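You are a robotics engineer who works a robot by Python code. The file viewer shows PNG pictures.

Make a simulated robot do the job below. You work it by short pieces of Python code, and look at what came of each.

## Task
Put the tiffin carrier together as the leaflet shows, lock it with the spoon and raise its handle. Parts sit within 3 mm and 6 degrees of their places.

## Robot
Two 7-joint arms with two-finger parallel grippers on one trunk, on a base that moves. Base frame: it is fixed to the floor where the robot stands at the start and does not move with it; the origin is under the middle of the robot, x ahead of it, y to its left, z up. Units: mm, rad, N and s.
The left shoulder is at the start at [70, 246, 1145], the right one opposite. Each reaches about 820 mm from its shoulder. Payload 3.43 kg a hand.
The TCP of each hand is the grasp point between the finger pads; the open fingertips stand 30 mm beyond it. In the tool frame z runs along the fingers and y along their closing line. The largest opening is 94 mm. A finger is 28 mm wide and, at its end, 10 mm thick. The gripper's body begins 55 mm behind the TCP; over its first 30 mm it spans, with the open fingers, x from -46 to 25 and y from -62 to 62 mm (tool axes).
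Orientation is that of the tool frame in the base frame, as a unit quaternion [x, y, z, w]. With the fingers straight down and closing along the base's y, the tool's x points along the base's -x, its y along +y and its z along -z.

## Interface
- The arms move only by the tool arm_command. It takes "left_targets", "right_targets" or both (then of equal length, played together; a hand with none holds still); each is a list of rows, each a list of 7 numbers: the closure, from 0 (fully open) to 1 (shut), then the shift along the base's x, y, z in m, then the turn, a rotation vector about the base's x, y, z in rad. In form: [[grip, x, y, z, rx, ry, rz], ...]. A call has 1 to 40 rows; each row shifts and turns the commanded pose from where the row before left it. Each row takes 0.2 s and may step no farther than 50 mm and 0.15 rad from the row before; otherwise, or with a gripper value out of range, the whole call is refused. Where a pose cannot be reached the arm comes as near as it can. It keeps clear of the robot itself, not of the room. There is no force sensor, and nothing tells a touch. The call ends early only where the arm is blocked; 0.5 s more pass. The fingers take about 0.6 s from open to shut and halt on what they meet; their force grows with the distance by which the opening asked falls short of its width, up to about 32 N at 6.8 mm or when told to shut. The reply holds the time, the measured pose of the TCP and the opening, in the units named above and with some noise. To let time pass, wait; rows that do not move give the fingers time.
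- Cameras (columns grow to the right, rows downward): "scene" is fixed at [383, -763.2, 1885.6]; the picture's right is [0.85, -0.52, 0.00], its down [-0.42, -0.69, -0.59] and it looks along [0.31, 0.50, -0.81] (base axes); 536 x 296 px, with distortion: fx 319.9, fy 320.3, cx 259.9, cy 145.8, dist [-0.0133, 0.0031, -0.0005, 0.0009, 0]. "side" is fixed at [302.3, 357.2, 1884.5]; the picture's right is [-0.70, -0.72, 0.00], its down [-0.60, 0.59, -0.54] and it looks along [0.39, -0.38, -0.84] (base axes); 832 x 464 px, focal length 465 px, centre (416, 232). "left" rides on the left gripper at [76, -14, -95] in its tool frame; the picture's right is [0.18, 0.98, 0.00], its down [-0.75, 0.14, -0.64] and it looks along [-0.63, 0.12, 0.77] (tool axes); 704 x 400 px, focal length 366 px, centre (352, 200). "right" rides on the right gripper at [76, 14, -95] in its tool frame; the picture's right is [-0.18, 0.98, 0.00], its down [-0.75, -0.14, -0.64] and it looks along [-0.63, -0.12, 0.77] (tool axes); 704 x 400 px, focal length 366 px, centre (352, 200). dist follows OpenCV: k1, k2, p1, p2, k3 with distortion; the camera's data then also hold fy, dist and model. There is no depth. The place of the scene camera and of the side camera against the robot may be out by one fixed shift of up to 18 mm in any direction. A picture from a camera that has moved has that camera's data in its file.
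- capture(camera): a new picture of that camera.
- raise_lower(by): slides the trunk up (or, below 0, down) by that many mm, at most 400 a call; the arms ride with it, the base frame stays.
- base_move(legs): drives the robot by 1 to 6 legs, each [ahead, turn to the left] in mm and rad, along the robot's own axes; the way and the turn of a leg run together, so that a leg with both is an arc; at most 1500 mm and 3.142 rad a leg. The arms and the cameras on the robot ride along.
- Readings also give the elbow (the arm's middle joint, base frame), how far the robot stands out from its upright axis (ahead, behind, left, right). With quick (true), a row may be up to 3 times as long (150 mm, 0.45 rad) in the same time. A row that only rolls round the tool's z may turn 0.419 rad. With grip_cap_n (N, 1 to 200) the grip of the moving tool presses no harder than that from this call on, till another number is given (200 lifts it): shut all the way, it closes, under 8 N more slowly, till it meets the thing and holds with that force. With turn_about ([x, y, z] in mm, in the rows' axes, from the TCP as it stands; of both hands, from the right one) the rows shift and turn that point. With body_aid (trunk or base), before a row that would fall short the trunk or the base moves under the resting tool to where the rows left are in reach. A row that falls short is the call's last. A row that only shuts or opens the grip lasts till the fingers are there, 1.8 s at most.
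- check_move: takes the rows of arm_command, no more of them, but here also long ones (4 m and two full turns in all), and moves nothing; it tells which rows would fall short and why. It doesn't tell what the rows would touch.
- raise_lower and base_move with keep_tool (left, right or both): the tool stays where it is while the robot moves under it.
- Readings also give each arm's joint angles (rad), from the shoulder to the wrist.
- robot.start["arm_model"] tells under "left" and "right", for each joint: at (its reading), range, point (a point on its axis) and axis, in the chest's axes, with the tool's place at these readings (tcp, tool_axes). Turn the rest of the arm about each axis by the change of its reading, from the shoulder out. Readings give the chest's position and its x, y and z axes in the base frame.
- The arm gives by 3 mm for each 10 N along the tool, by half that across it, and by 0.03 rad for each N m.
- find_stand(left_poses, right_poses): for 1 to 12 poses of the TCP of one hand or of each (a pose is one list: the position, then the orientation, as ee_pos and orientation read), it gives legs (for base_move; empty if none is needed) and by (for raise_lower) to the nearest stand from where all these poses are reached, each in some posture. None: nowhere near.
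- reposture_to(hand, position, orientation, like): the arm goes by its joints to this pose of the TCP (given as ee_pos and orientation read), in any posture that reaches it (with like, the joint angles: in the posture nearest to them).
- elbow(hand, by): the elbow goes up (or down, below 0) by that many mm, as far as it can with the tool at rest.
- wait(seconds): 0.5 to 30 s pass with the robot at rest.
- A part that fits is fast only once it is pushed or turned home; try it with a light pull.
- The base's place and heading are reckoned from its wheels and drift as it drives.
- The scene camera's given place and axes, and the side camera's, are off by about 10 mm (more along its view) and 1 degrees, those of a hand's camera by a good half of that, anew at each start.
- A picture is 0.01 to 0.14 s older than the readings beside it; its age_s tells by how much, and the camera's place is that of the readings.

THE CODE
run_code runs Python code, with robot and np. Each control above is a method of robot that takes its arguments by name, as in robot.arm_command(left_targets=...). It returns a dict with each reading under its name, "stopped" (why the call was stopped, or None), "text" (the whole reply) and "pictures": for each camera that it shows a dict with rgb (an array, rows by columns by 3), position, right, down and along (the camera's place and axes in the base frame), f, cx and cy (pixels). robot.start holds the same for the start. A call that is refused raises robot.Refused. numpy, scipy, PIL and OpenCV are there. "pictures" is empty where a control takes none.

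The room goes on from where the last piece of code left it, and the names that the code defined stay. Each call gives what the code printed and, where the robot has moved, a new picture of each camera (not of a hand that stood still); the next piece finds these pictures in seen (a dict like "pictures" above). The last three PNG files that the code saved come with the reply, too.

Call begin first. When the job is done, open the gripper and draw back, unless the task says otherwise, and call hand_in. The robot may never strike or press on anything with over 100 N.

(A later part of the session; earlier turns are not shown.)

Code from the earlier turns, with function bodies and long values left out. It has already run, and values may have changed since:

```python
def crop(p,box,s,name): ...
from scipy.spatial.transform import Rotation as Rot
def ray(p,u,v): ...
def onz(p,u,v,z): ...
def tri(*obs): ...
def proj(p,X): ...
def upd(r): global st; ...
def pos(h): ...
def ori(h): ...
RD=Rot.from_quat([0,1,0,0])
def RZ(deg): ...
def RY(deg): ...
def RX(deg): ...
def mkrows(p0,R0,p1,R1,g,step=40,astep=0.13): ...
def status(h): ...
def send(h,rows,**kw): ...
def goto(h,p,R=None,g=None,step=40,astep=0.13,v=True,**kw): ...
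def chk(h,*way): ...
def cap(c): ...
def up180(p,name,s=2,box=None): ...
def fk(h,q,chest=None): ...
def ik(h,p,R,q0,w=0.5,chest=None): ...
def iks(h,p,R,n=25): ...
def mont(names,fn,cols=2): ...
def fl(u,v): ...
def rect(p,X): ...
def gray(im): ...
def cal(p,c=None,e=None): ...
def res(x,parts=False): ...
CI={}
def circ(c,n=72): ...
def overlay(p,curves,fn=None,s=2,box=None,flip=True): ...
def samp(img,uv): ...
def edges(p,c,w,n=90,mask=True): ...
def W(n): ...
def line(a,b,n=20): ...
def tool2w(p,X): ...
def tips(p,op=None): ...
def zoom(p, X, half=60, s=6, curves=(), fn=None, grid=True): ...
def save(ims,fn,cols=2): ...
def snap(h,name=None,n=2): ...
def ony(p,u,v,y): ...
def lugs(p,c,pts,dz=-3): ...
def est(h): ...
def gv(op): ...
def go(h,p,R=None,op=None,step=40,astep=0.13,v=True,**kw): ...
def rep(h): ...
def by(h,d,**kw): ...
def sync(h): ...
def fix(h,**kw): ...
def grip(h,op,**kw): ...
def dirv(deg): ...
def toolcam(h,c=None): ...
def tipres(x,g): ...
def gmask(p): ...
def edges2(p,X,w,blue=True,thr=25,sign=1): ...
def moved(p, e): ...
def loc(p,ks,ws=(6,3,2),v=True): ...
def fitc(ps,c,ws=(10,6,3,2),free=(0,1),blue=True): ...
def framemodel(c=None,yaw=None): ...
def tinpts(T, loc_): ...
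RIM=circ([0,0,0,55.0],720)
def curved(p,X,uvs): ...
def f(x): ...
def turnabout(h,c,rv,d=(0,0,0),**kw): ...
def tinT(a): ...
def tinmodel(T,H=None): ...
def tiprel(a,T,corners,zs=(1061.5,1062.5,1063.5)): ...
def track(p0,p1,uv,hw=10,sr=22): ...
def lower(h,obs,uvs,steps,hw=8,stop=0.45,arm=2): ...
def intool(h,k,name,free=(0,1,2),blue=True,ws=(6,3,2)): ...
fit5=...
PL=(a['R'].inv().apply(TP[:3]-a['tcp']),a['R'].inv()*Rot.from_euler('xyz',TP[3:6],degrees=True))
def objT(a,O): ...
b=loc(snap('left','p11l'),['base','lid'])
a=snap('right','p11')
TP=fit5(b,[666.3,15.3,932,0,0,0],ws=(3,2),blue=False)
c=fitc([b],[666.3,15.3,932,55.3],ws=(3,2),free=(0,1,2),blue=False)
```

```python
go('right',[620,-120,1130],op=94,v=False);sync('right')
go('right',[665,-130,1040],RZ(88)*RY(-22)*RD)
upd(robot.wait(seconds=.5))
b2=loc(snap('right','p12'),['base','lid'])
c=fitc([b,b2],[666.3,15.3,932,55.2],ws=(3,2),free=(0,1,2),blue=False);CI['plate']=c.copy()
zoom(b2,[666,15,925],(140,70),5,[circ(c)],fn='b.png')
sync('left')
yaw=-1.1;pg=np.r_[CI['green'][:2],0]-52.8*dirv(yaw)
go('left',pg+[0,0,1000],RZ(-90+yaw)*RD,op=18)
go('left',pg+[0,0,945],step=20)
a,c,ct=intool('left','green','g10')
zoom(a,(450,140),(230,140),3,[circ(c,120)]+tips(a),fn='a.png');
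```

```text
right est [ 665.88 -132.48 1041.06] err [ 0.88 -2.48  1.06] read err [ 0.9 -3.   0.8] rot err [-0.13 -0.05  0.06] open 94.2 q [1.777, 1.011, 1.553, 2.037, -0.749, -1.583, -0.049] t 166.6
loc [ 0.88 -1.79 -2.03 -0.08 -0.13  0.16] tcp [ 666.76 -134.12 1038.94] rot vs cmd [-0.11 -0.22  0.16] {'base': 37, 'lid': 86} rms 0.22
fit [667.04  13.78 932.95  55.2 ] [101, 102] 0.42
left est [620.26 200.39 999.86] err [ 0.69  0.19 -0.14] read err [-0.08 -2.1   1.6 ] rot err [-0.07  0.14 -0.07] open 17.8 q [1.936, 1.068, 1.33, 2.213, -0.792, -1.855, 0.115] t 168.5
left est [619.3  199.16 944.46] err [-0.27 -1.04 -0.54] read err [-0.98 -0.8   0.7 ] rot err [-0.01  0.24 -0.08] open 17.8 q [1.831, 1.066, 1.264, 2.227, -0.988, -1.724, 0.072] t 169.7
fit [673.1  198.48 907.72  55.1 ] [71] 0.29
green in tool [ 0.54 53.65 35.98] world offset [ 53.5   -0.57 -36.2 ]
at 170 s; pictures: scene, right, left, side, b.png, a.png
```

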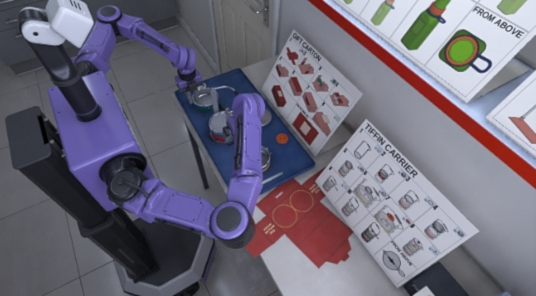

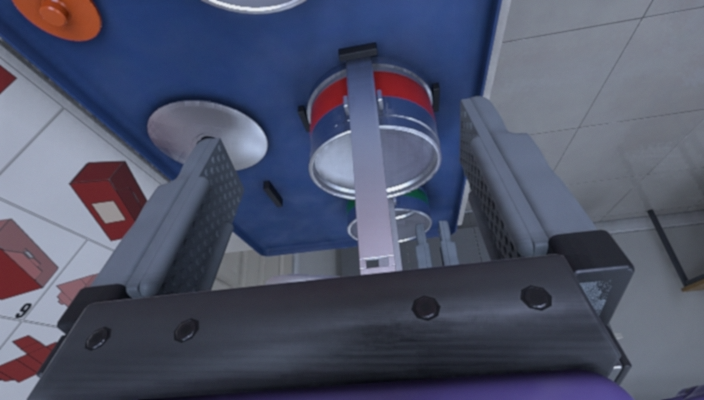

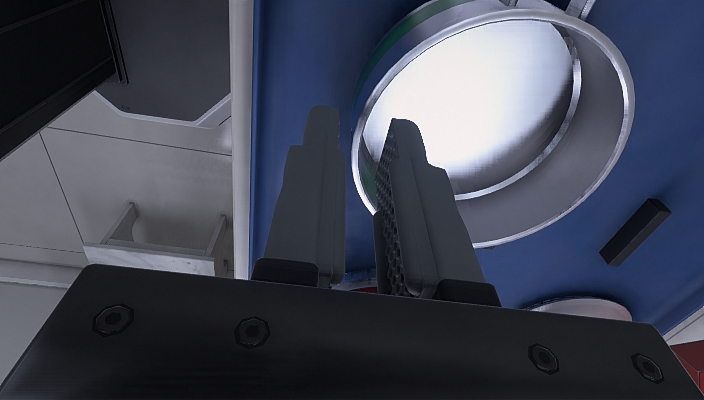

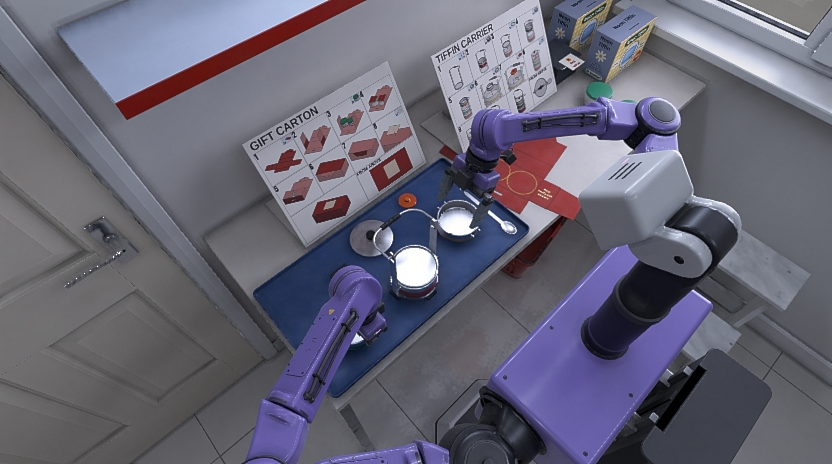

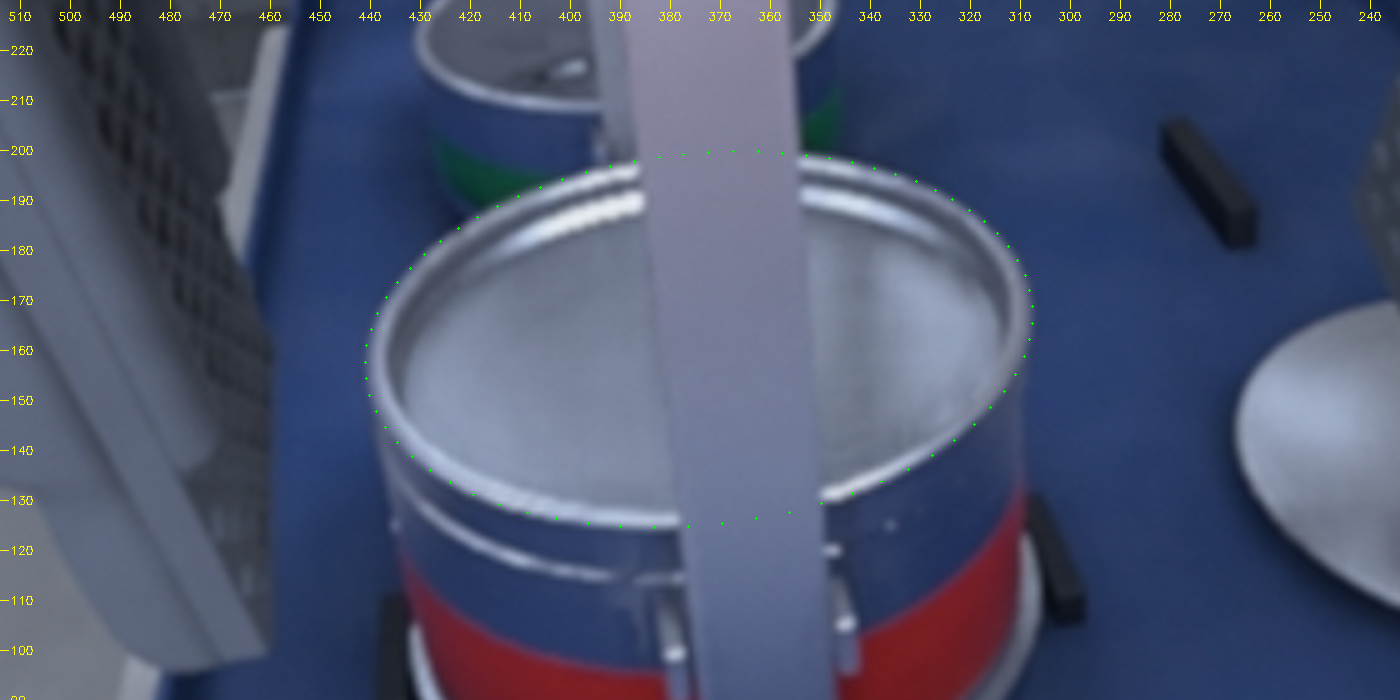

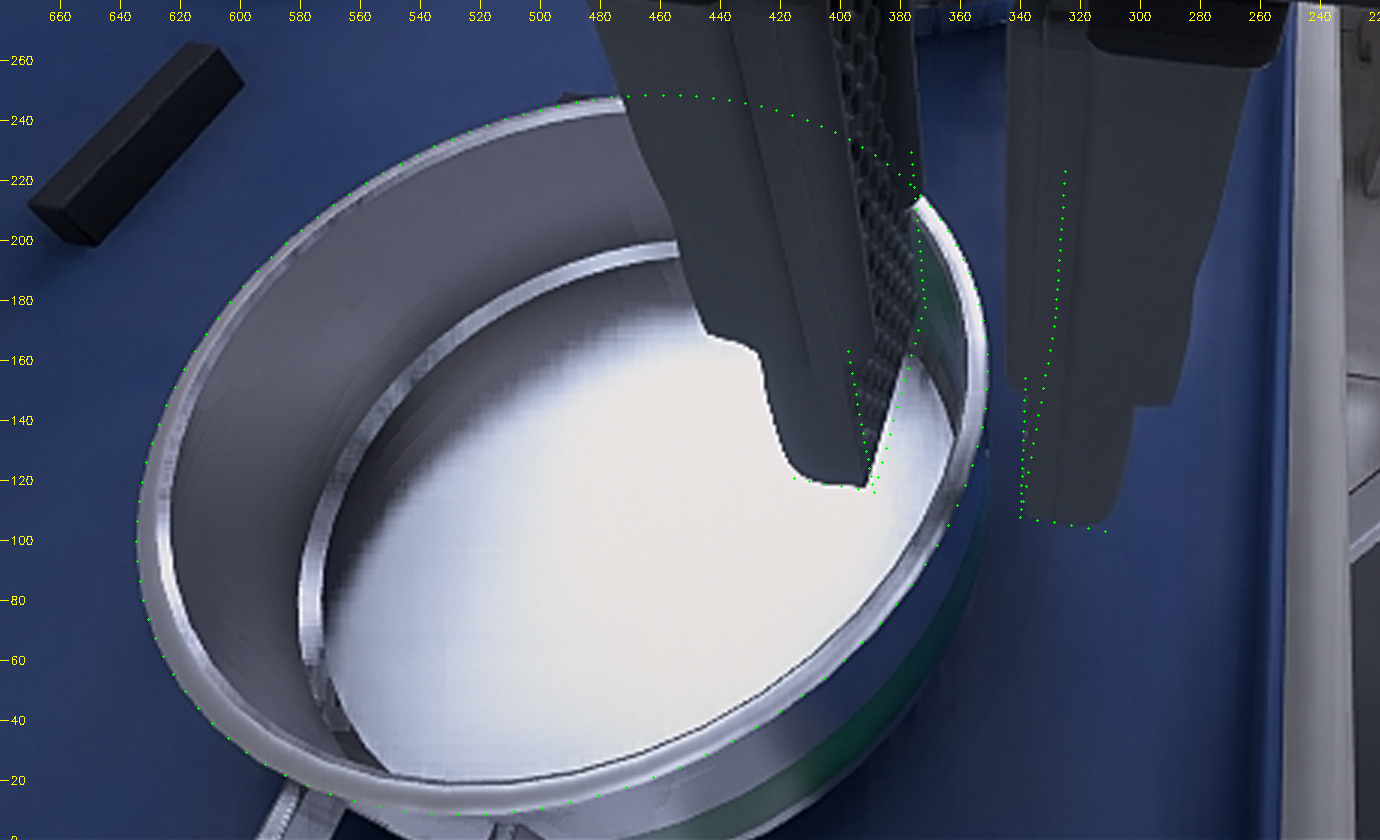

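```python
by('left',[0.5,0.3,-25],step=12)
a,c,ct=intool('left','green','g11')
if abs(ct[1]-53)<2.5 and abs(ct[0])<2:
    grip('left',0)
    by('left',[0,0,25],step=10)
    a=snap('left','g12')
    T=fit5(a,np.r_[tool2w(a,[-.5,53.5,ct[2]-1]),0,0,-1.1],r=55.0)
    zoom(a,(480,160),(225,160),3,tinmodel(T),fn='a.png')
    zoom(a,(590,35),(70,35),10,tinmodel(T),fn='b.png')
```

```text
left est [621.37 200.56 921.61] err [1.3  0.06 1.61] read err [ 1.02 -2.    2.2 ] rot err [ 0.03  0.17 -0.15] open 17.8 q [1.761, 1.061, 1.265, 2.215, -1.066, -1.684, 0.056] t 170.7
fit [672.94 200.7  908.98  55.1 ] [60] 0.25
green in tool [ 0.37 51.48 12.26] world offset [ 51.45  -0.75 -12.38]
left opening 4.7
left est [620.3  200.15 946.3 ] err [ 0.22 -0.35  1.3 ] read err [ 1.02 -0.4   1.8 ] rot err [ 0.02  0.29 -0.16] open 4.7 q [1.827, 1.066, 1.274, 2.222, -0.979, -1.735, 0.07] t 173.0
fit5 [673.42 198.77 932.37  -0.36  -0.29  -1.1 ] 54 0.21 in tool [-0.25 53.57 13.38]
at 173 s; pictures: scene, left, side, a.png, b.png
```

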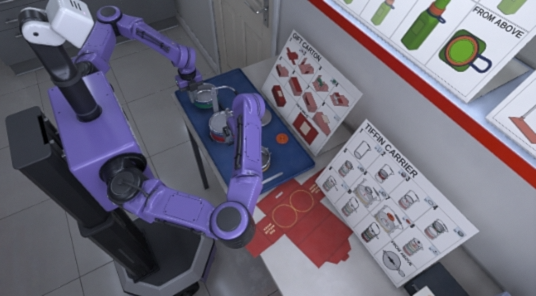

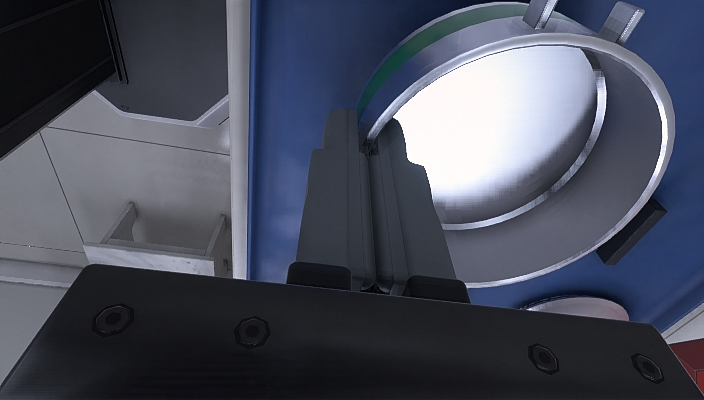

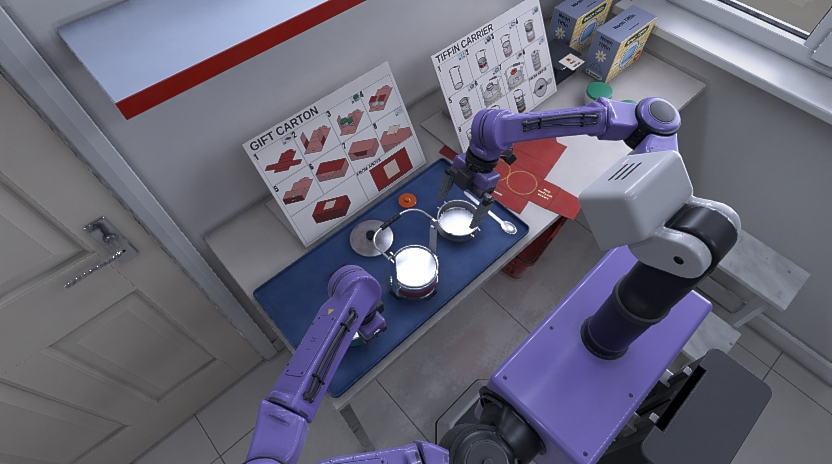

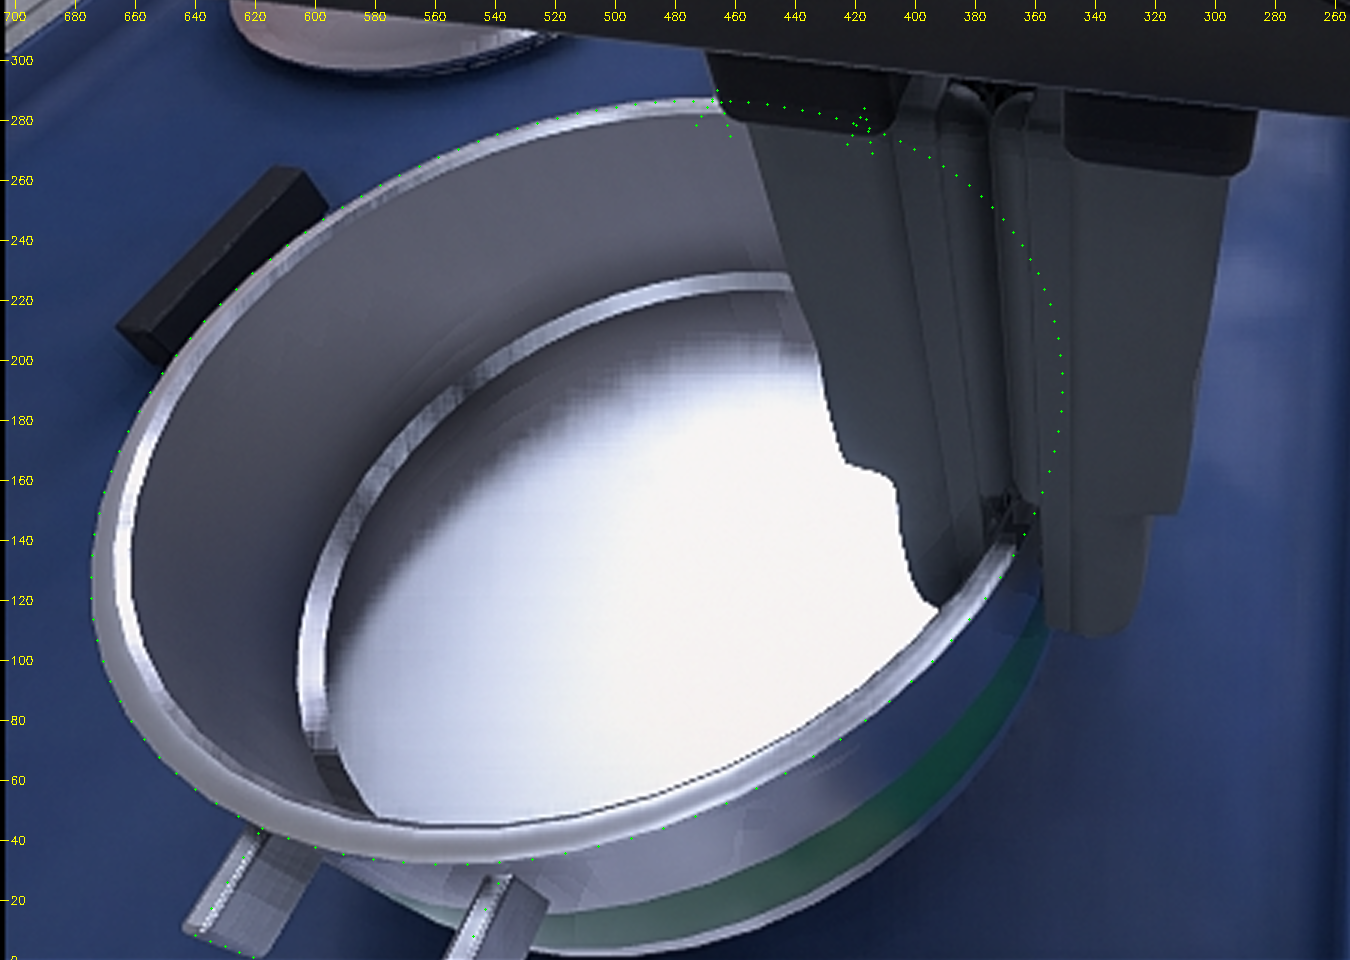

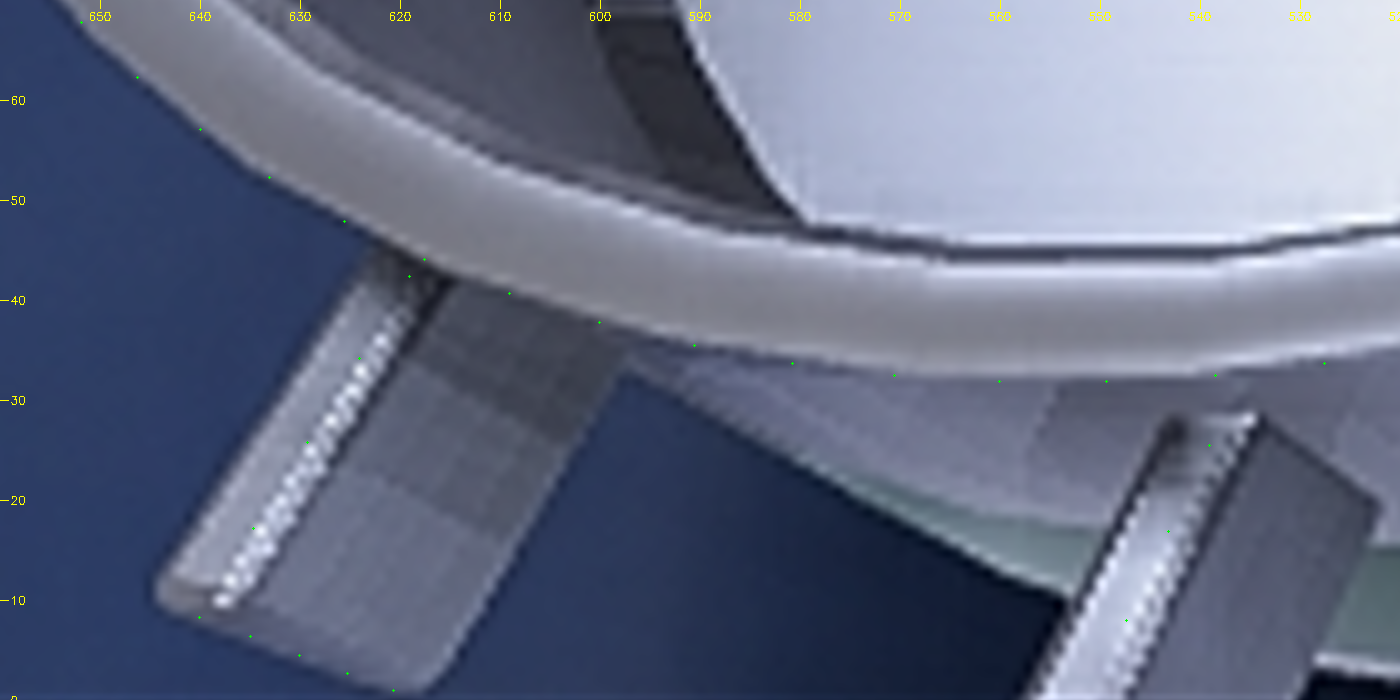

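```python
TIN=(a['R'].inv().apply(T[:3]-a['tcp']),a['R'].inv()*Rot.from_euler('xyz',T[3:6],degrees=True))
def place_cmd(O,c,eul):
    R=Rot.from_euler('xyz',eul,degrees=True)*O[1].inv();return np.array(c,float)-R.apply(O[0]),R
go('right',[663,-110,1105],RZ(88)*RY(-30)*RD,v=False)
by('left',[0,-10,190],step=30,v=False)
p,R=place_cmd(TIN,[666.4,15.5,1122],[0,0,-1.3]);go('left',p,R,step=30)
upd(robot.wait(seconds=.5))
a=snap('left','g13');T=tinT(a);print(T,pos('left')-a['tcp'])
d=np.r_[[666.4,15.5]-T[:2]-0.3*(pos('left')-a['tcp'])[:2],0];print(d)
by('left',d+[0,0,-8],v=False)
by('left',[0,0,-32],step=8)
a=snap('left','g14');b=loc(snap('right','g14r'),['base','lid']);T=tinT(a);print(T)
save([zoom(b,[666,-44,1060],(40,40),9,tinmodel(T)),zoom(a,(580,35),(40,40),9,framemodel())],'a.png')
```

```text
left est [ 610.07   18.79 1134.95] err [-2.94  1.79 -1.04] read err [-2.41  0.9   1.31] rot err [0.07 0.1  0.24] open 4.7 q [2.22, 0.417, 1.438, 1.803, -0.326, -1.934, 0.382] t 177.9
[ 663.46   17.61 1119.46    0.1     0.14   -1.14] [ 0.7  -1.34  3.32]
[ 2.73 -1.71  0.  ]
left est [ 615.3   16.4 1097.1] err [-0.45  1.11  1.11] read err [-0.14  1.61  2.41] rot err [0.11 0.04 0.13] open 4.7 q [2.133, 0.417, 1.424, 1.85, -0.456, -1.857, 0.375] t 180.6
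loc [-0.36 -0.47 -0.35 -0.16  0.11  0.01] tcp [ 665.79 -115.18 1105.06] rot vs cmd [ 0.04  0.12 -0.05] {'base': 3, 'lid': 87} rms 0.24
[ 668.56   14.83 1082.53    0.08    0.02   -1.17]
at 181 s; pictures: scene, right, left, side, a.png
```

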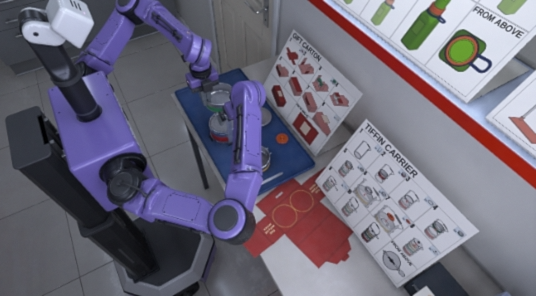

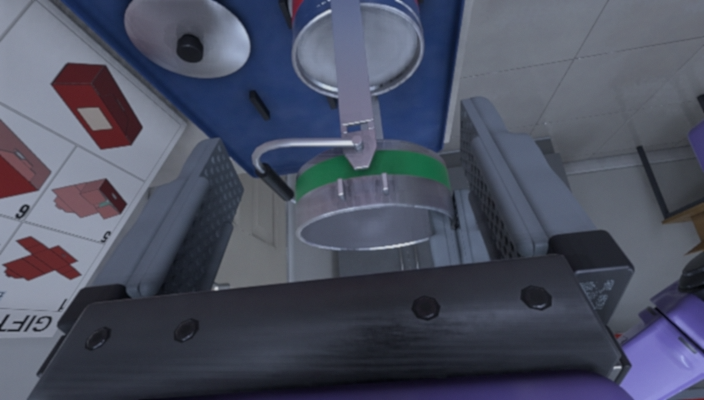

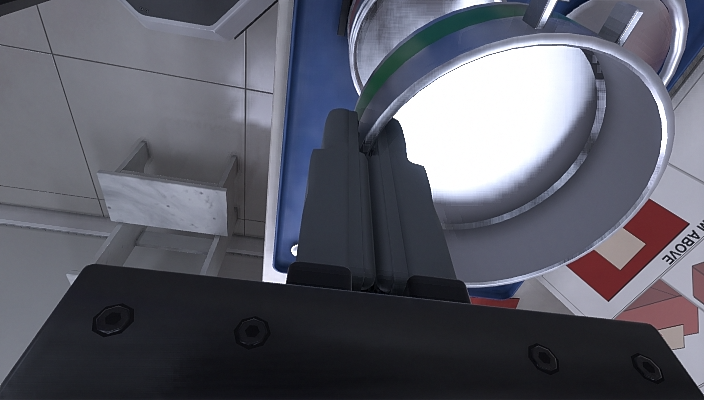

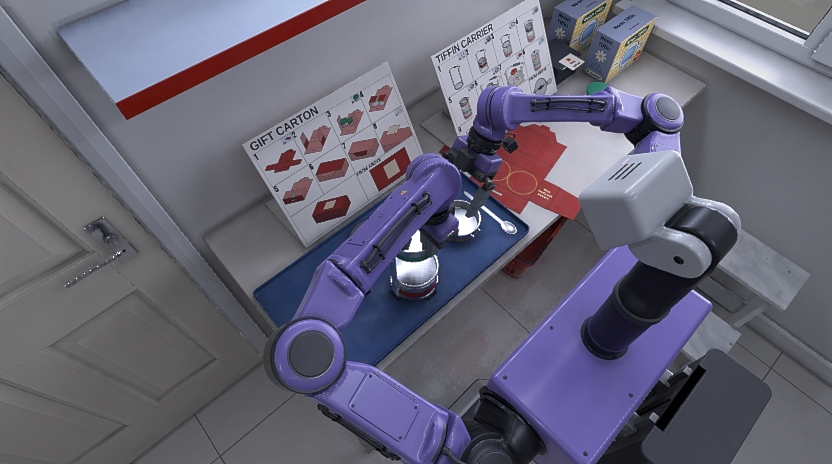

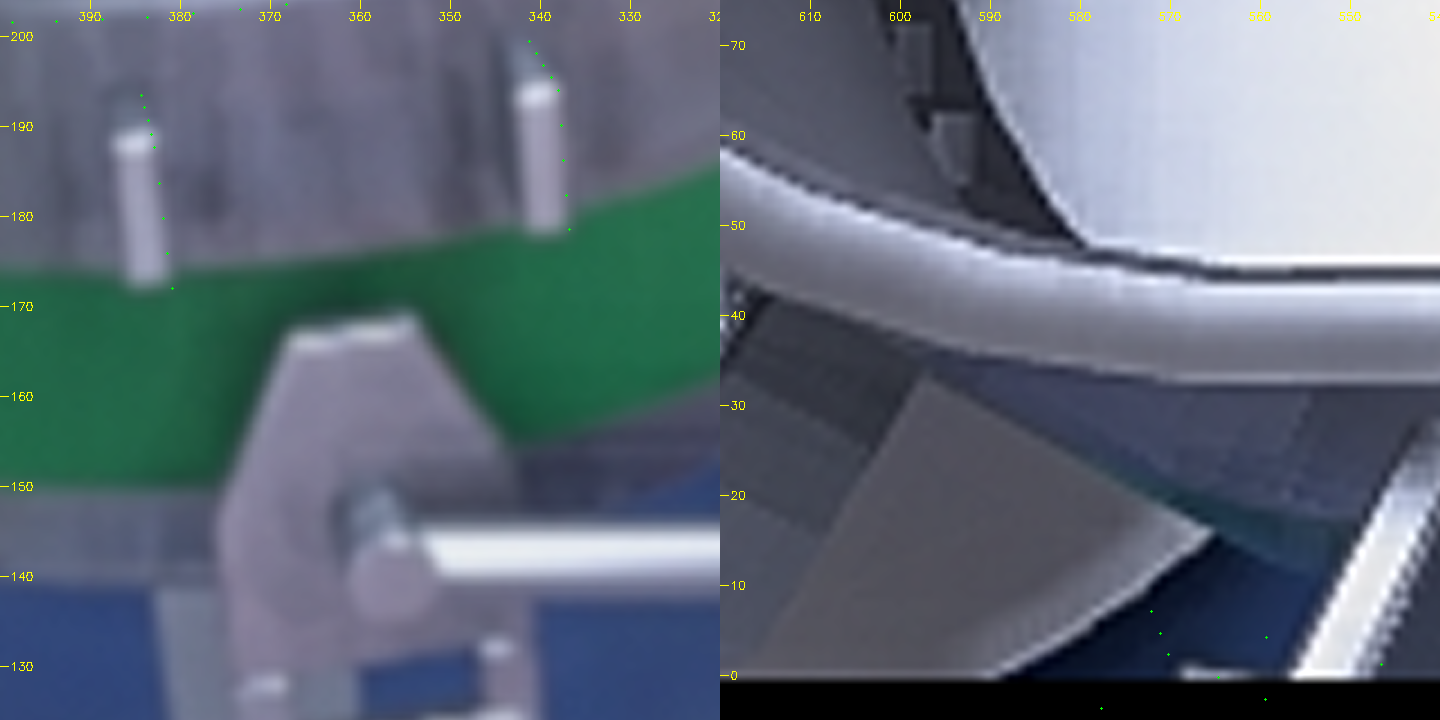

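```python
by('left',[-0.5,0,-11],step=4)
a=snap('left','g15');b=loc(snap('right','g15r'),['base','lid']);T=tinT(a);print(T)
save([zoom(b,[666,-44,1060],(40,40),9,tinmodel(T)),zoom(a,(590,35),(40,40),9,framemodel())],'a.png')
```

```text
left est [ 615.02   15.98 1085.44] err [-0.22  0.69  0.45] read err [-0.74  0.31  2.21] rot err [0.1  0.04 0.16] open 4.7 q [2.117, 0.419, 1.412, 1.866, -0.487, -1.833, 0.37] t 181.7
loc [-0.33 -0.44 -0.33 -0.16  0.11  0.01] tcp [ 665.82 -115.25 1105.08] rot vs cmd [ 0.04  0.12 -0.06] {'base': 3, 'lid': 87} rms 0.24
[ 668.62   14.83 1070.64    0.1     0.06   -1.13]
at 182 s; pictures: scene, left, side, a.png
```

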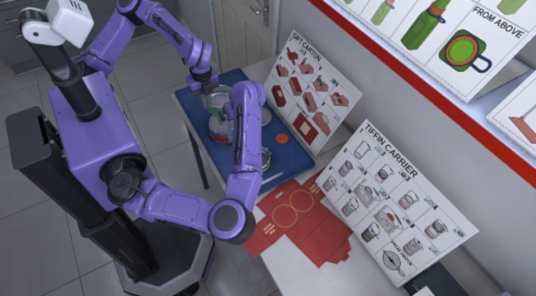

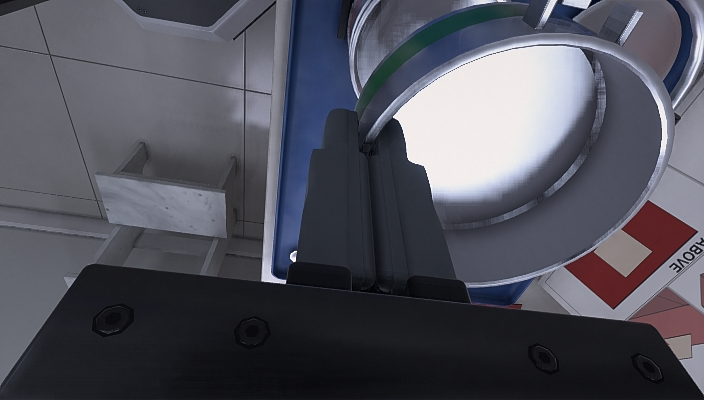

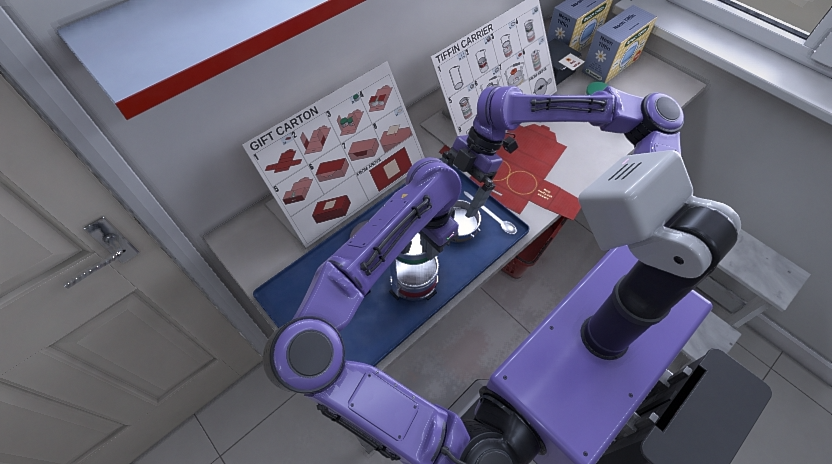

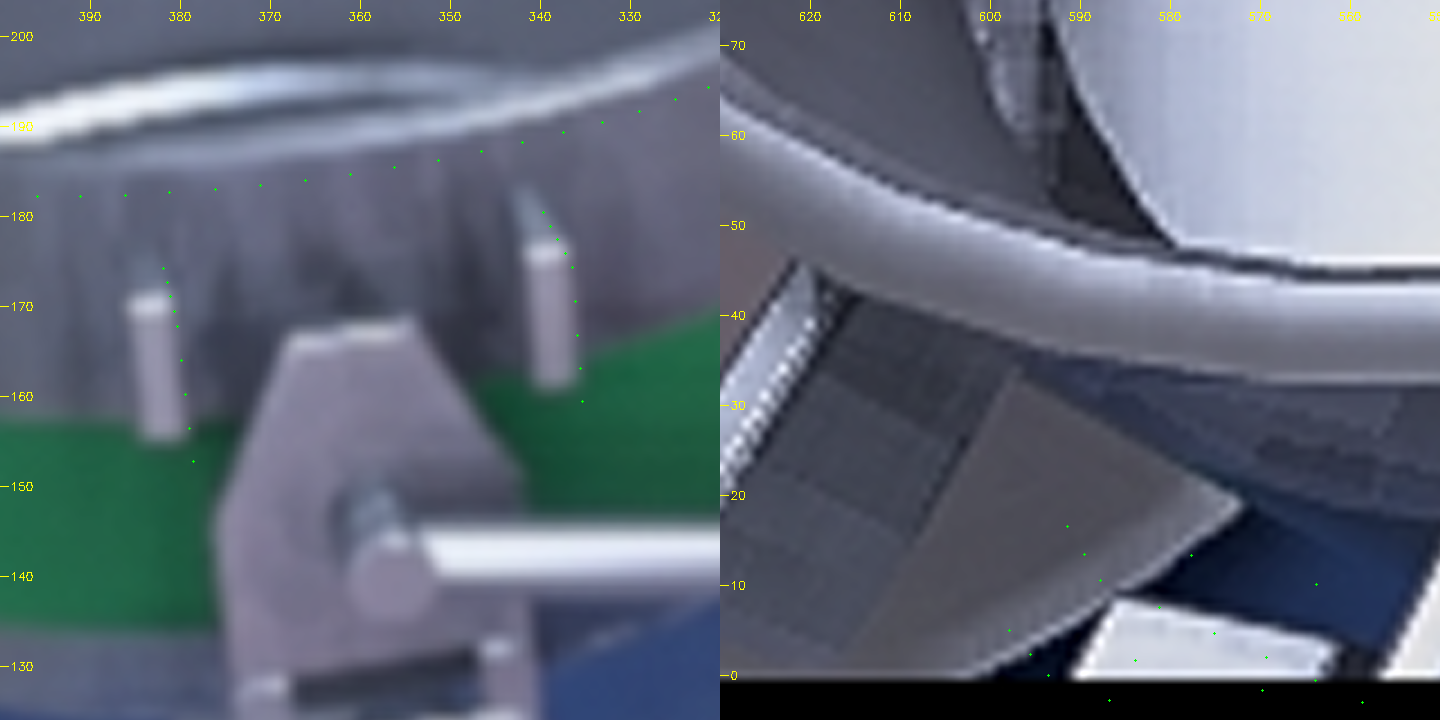

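```python
for z in (1060.5,1061.5,1062.5):
    X=np.array([onz(a,u,v,z) for u,v in [(586,8.7),(562,3.3)]]);L=Rot.from_euler('xyz',T[3:6],degrees=True).inv().apply(X-T[:3]);print(z,L.mean(0),np.linalg.norm(X[0]-X[1]))
```

```text
1060.5 [ -2.56  59.73 -10.25] 7.458817957914013
1061.5 [-3.14 59.83 -9.25] 7.394164264998886
1062.5 [-3.71 59.93 -8.26] 7.32951057208376
at 182 s; pictures: none, as the robot has not moved
```

```python
turnabout('left',T[:3],[0,0,1.4],[-1.5,1.2,-3],step=4)
a=snap('left','g16');b=loc(snap('right','g16r'),['base','lid']);T=tinT(a);print(T)
save([zoom(b,[666,-44,1060],(40,40),9,tinmodel(T)+framemodel()),zoom(a,(590,35),(40,40),9,framemodel())],'a.png')
```

```text
left est [ 614.18   15.74 1082.13] err [0.43 0.56 0.14] read err [0.35 0.12 0.31] rot err [ 0.19  0.06 -0.26] open 4.7 q [2.117, 0.417, 1.405, 1.871, -0.494, -1.819, 0.386] t 182.3
loc [-0.38 -0.36 -0.39 -0.15  0.12  0.01] tcp [ 665.88 -115.26 1105.02] rot vs cmd [ 0.05  0.13 -0.05] {'base': 3, 'lid': 88} rms 0.24
[ 667.61   15.55 1068.02    0.28    0.05   -0.18]
at 182 s; pictures: scene, left, side, a.png
```

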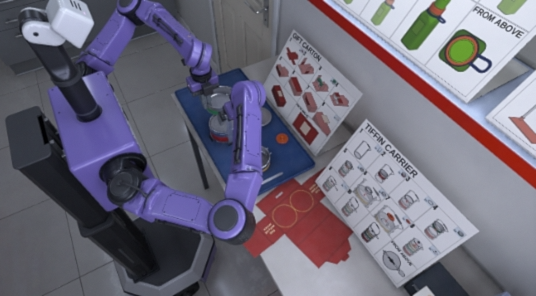

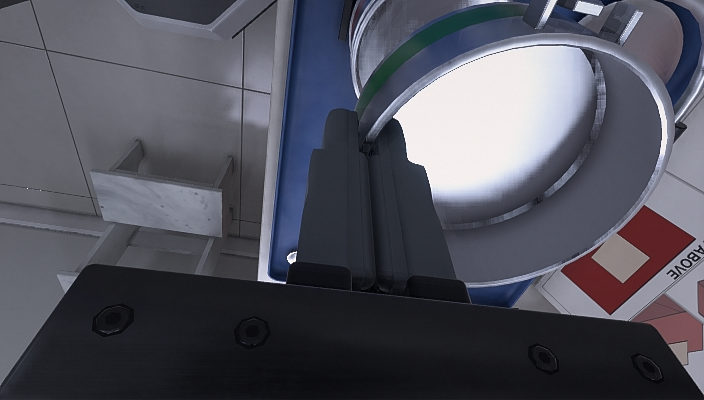

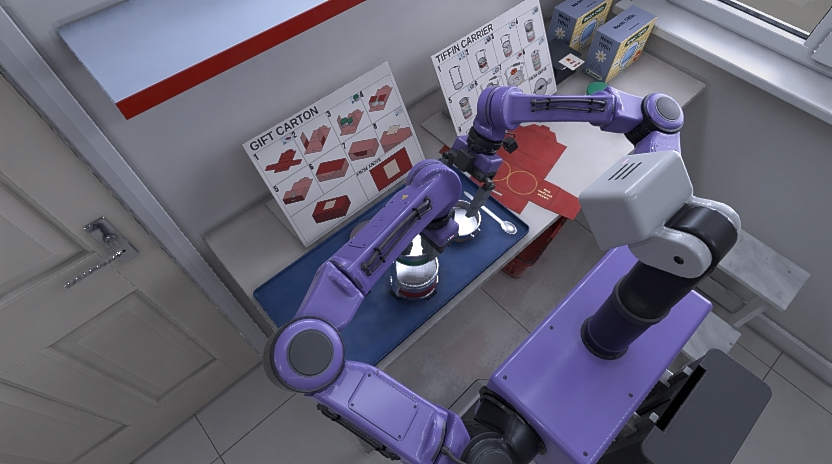

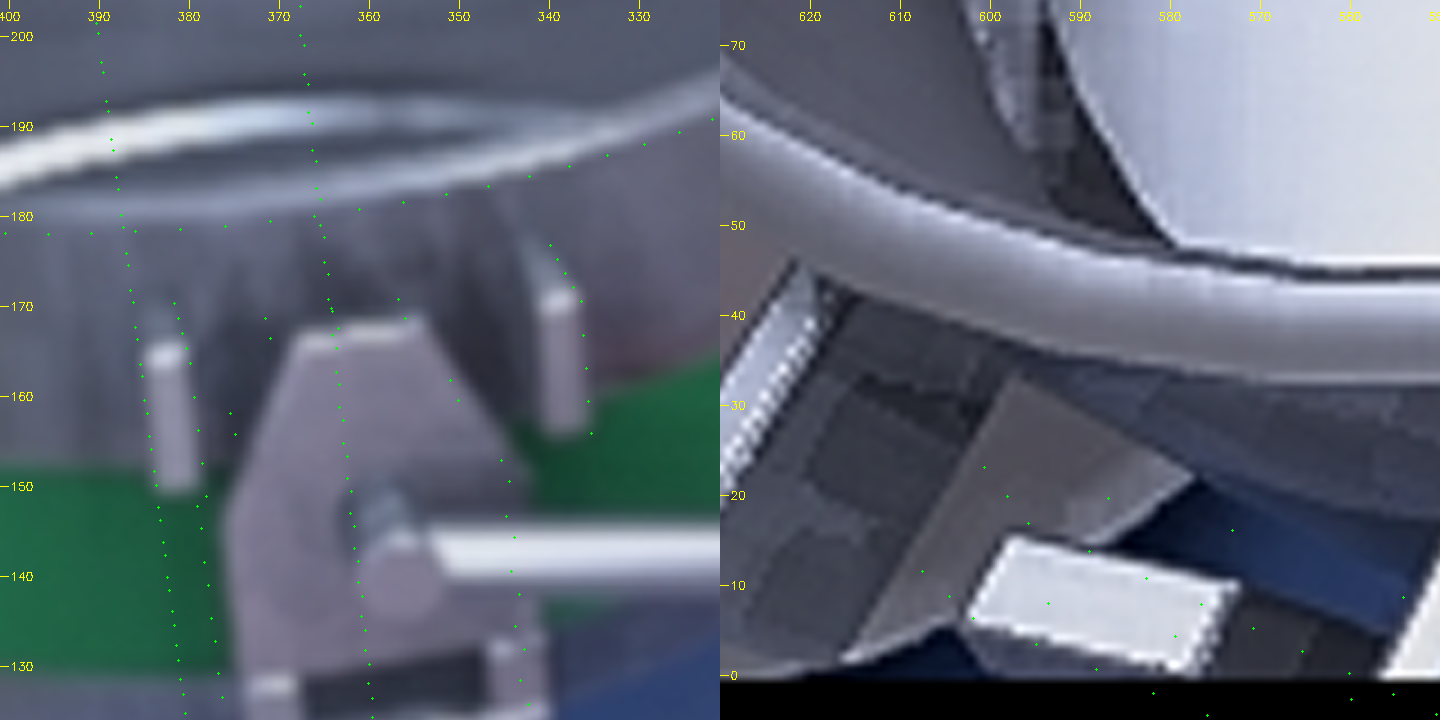

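```python
tiprel(a,T,[(597.5,15.5),(572.5,10.3),(577.5,0),(602.5,6.5)],zs=(1061.5,))
by('left',[-0.4,0.2,-18],step=3)
a=snap('left','g17');b=snap('right','g17r');T=tinT(a);print(T)
save([zoom(b,[666,-44,1045],(40,40),9),zoom(a,(620,35),(40,40),9)],'a.png')
```

```text
1061.5 [-0.57 60.27 -6.82] 7.593905498370415 2.577434420782833
left est [ 613.28   15.33 1065.34] err [-0.07 -0.05  1.34] read err [-1.15 -0.28  2.81] rot err [ 0.07  0.05 -0.25] open 4.7 q [2.093, 0.419, 1.388, 1.895, -0.543, -1.777, 0.38] t 184.0
[ 667.14   15.01 1050.68    0.09    0.04   -0.17]
at 184 s; pictures: scene, left, side, a.png
```

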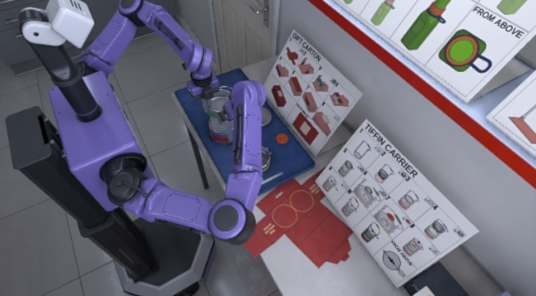

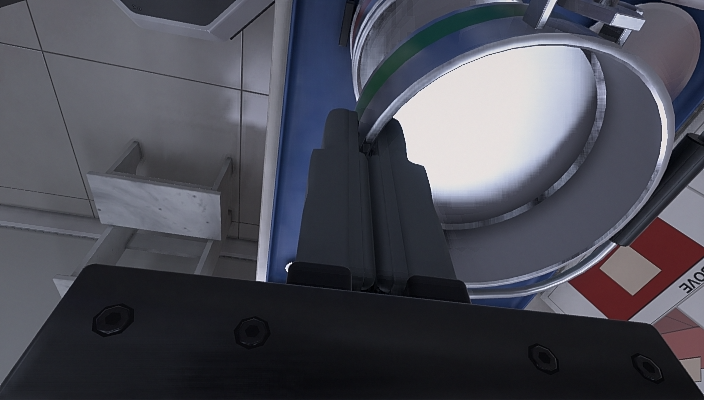

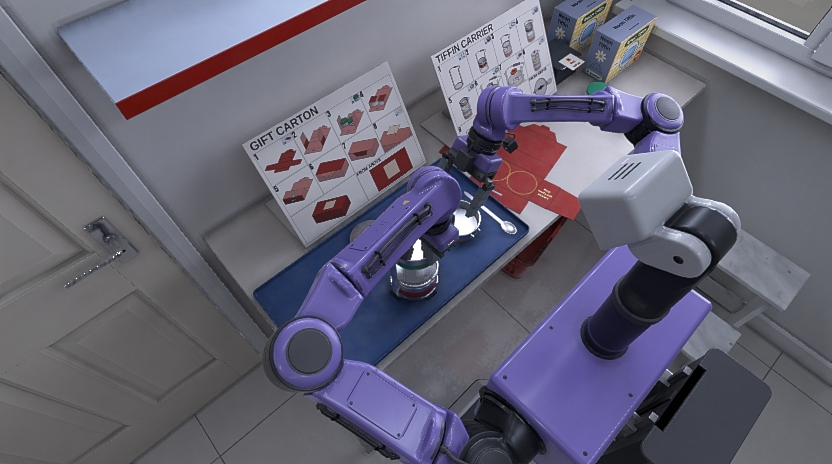

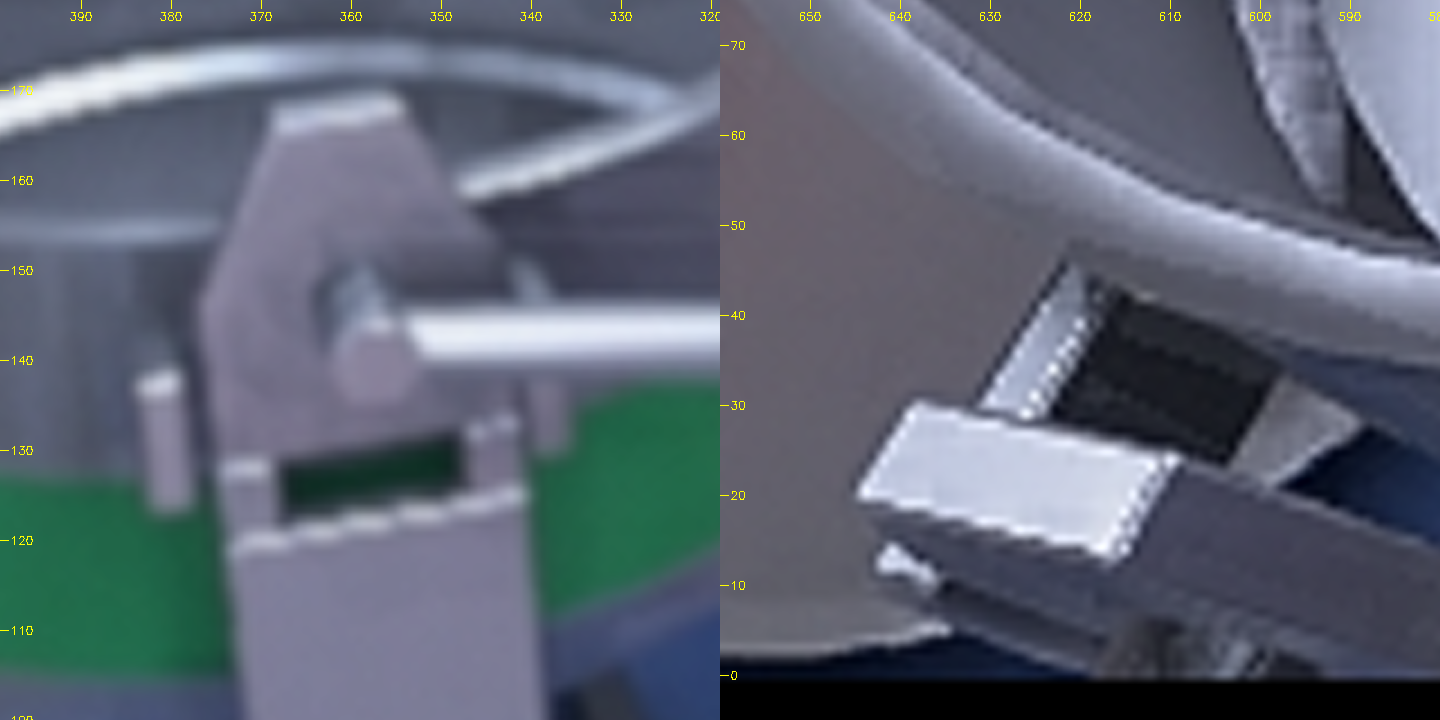

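```python
go('right',[665,-130,1050],RZ(88)*RY(-24)*RD,v=False)
by('left',[0,0,-67],step=10)
a=snap('left','g18');b=loc(snap('right','g18r'),['base','lid']);T=tinT(a);print(T)
u1=proj(b,tinpts(T,[12.4,-63,-8]));u2=proj(b,tool2w(a,[-14,-6,30]));print(u1,u2)
b=lower('left','right',[u1,u2],[4,2,2,2,2,2,2])
a=snap('left','g19');print(tinT(a))
zoom(b,[666,15,950],(120,90),5,fn='a.png');
```

```text
left est [613.04  14.43 997.86] err [-0.3  -0.95  0.87] read err [-0.55 -0.68  2.11] rot err [-0.01 -0.02 -0.2 ] open 4.7 q [1.965, 0.417, 1.333, 1.951, -0.749, -1.66, 0.382] t 187.0
loc [ 1.37 -0.34 -1.65 -0.04 -0.1   0.12] tcp [ 669.37 -136.48 1048.87] rot vs cmd [-0.2  -0.06  0.13] {'base': 37, 'lid': 92} rms 0.33
[666.56  13.93 983.36   0.02  -0.03  -0.1 ]
[349.88 156.74] [456.05 167.61]
4 cmd z 993.0 read z 994.5 [[-0.6, -6.2], [-1.2, -5.0]] rate [1.54 1.26]
6 cmd z 991.0 read z 992.8 [[-1.1, -8.6], [-2.0, -7.1]] rate [1.19 1.  ]
8 cmd z 989.0 read z 991.1 [[-1.1, -10.7], [-2.3, -9.0]] rate [1.05 0.95]
10 cmd z 987.0 read z 989.5 [[-1.8, -12.4], [-3.3, -11.0]] rate [0.89 1.04]
12 cmd z 985.0 read z 988.6 [[-1.2, -12.4], [-3.2, -12.1]] rate [-0.01  0.53]
contact
[666.36  14.21 973.39  -0.22  -0.39  -0.17]
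at 190 s; pictures: scene, right, left, side, a.png
```

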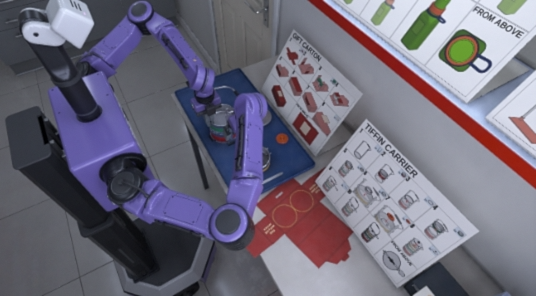

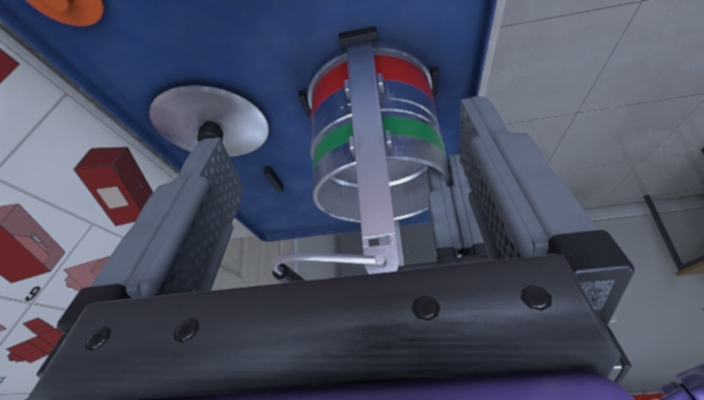

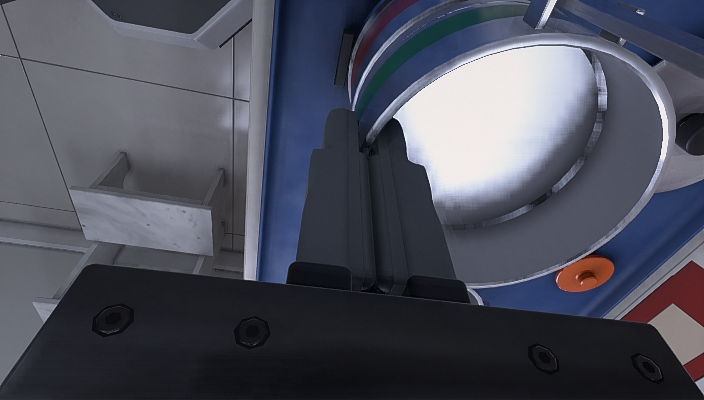

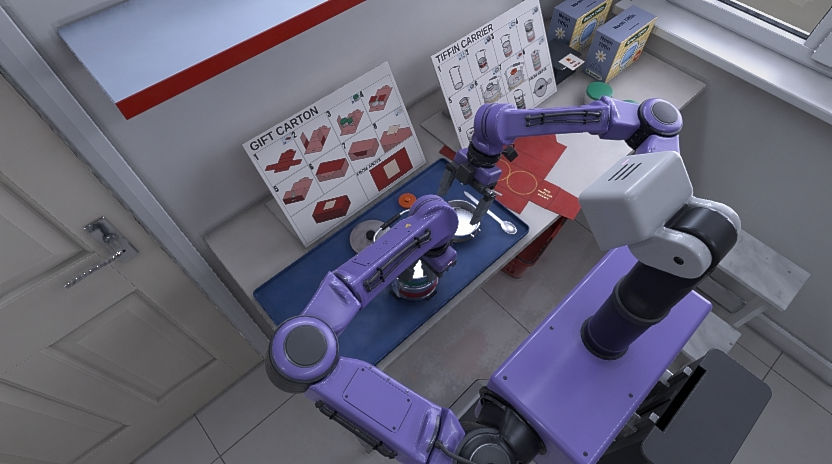

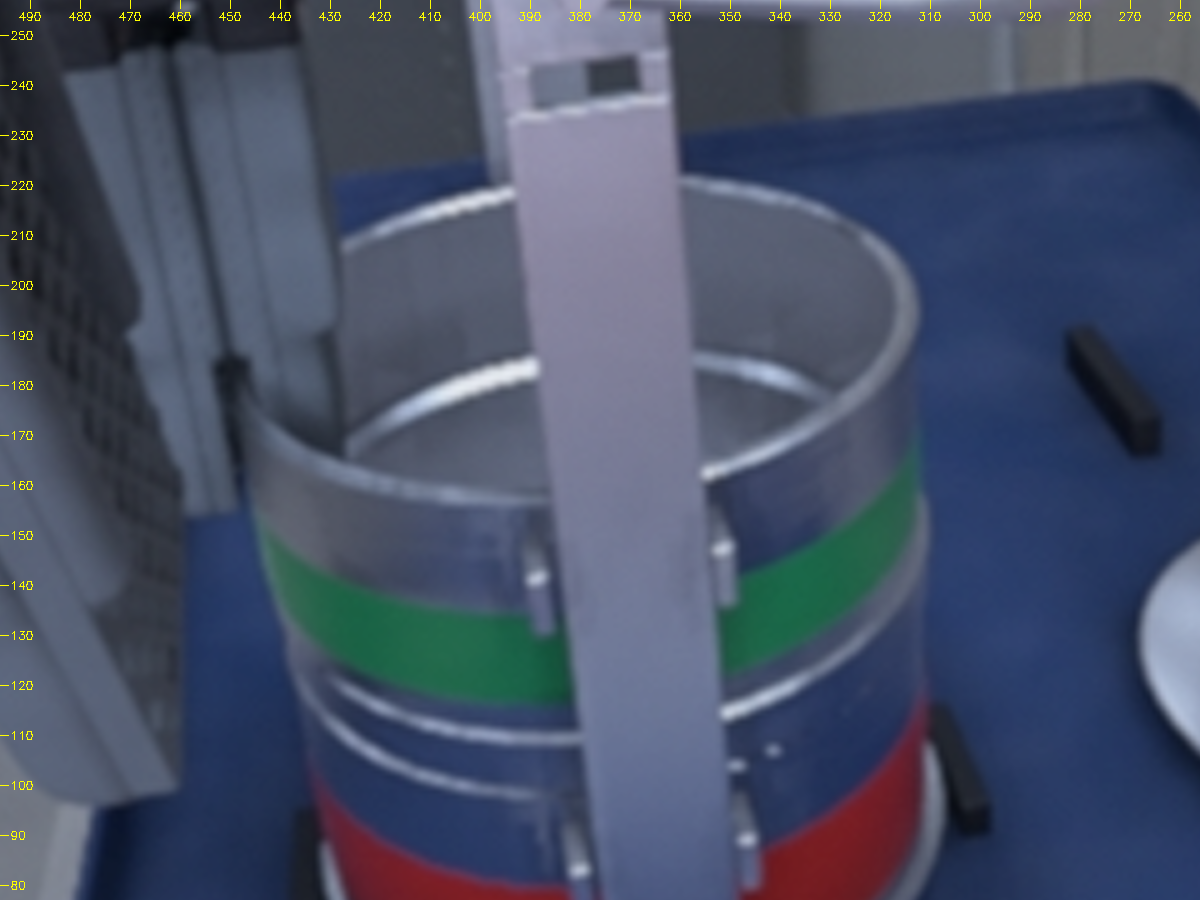

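```python
by('left',[0,0,1],v=False)
grip('left',18)
by('left',[0,0,60],step=15,v=False)
b=loc(snap('right','k2r'),['base','lid']);a=loc(snap('left','k2'),['lid','cap'])
c=fitc([b],[666.5,15,972.5,55.1],ws=(3,2),free=(0,1,2),blue=False)
fitc([a],c,ws=(4,2),free=(0,1,2),blue=False)
fit5(b,np.r_[c[:3],0,0,0],r=55.1,ws=(2,),blue=False)
zoom(b,[666,15,950],(120,90),5,[circ(c)],fn='a.png')
by('left',[0,0,85],step=30)
```

```text
left opening 18.5
loc [ 1.4  -0.39 -1.69 -0.02 -0.09  0.11] tcp [ 669.23 -136.53 1049.04] rot vs cmd [-0.18 -0.06  0.12] {'base': 43, 'lid': 92} rms 0.3
loc [-0.35 -0.59 -0.05 -0.01  0.21 -0.05] tcp [ 613.28   15.84 1046.85] rot vs cmd [ 0.07  0.33 -0.22] {'lid': 46, 'cap': 120} rms 0.26
fit [665.73  14.83 973.46  55.1 ] [94] 0.29
fit [665.39  14.92 974.55  55.1 ] [59] 0.25
fit5 [665.72  15.33 973.21   0.27  -0.28   0.  ] 95 0.28 in tool [-108.11    8.58  130.62]
left est [ 612.77   16.13 1133.1 ] err [-0.58  0.75  2.11] read err [-0.85 -0.18  3.31] rot err [ 0.1   0.14 -0.28] open 18.5 q [2.208, 0.407, 1.438, 1.796, -0.339, -1.929, 0.396] t 194.1
at 194 s; pictures: scene, left, side, a.png
```

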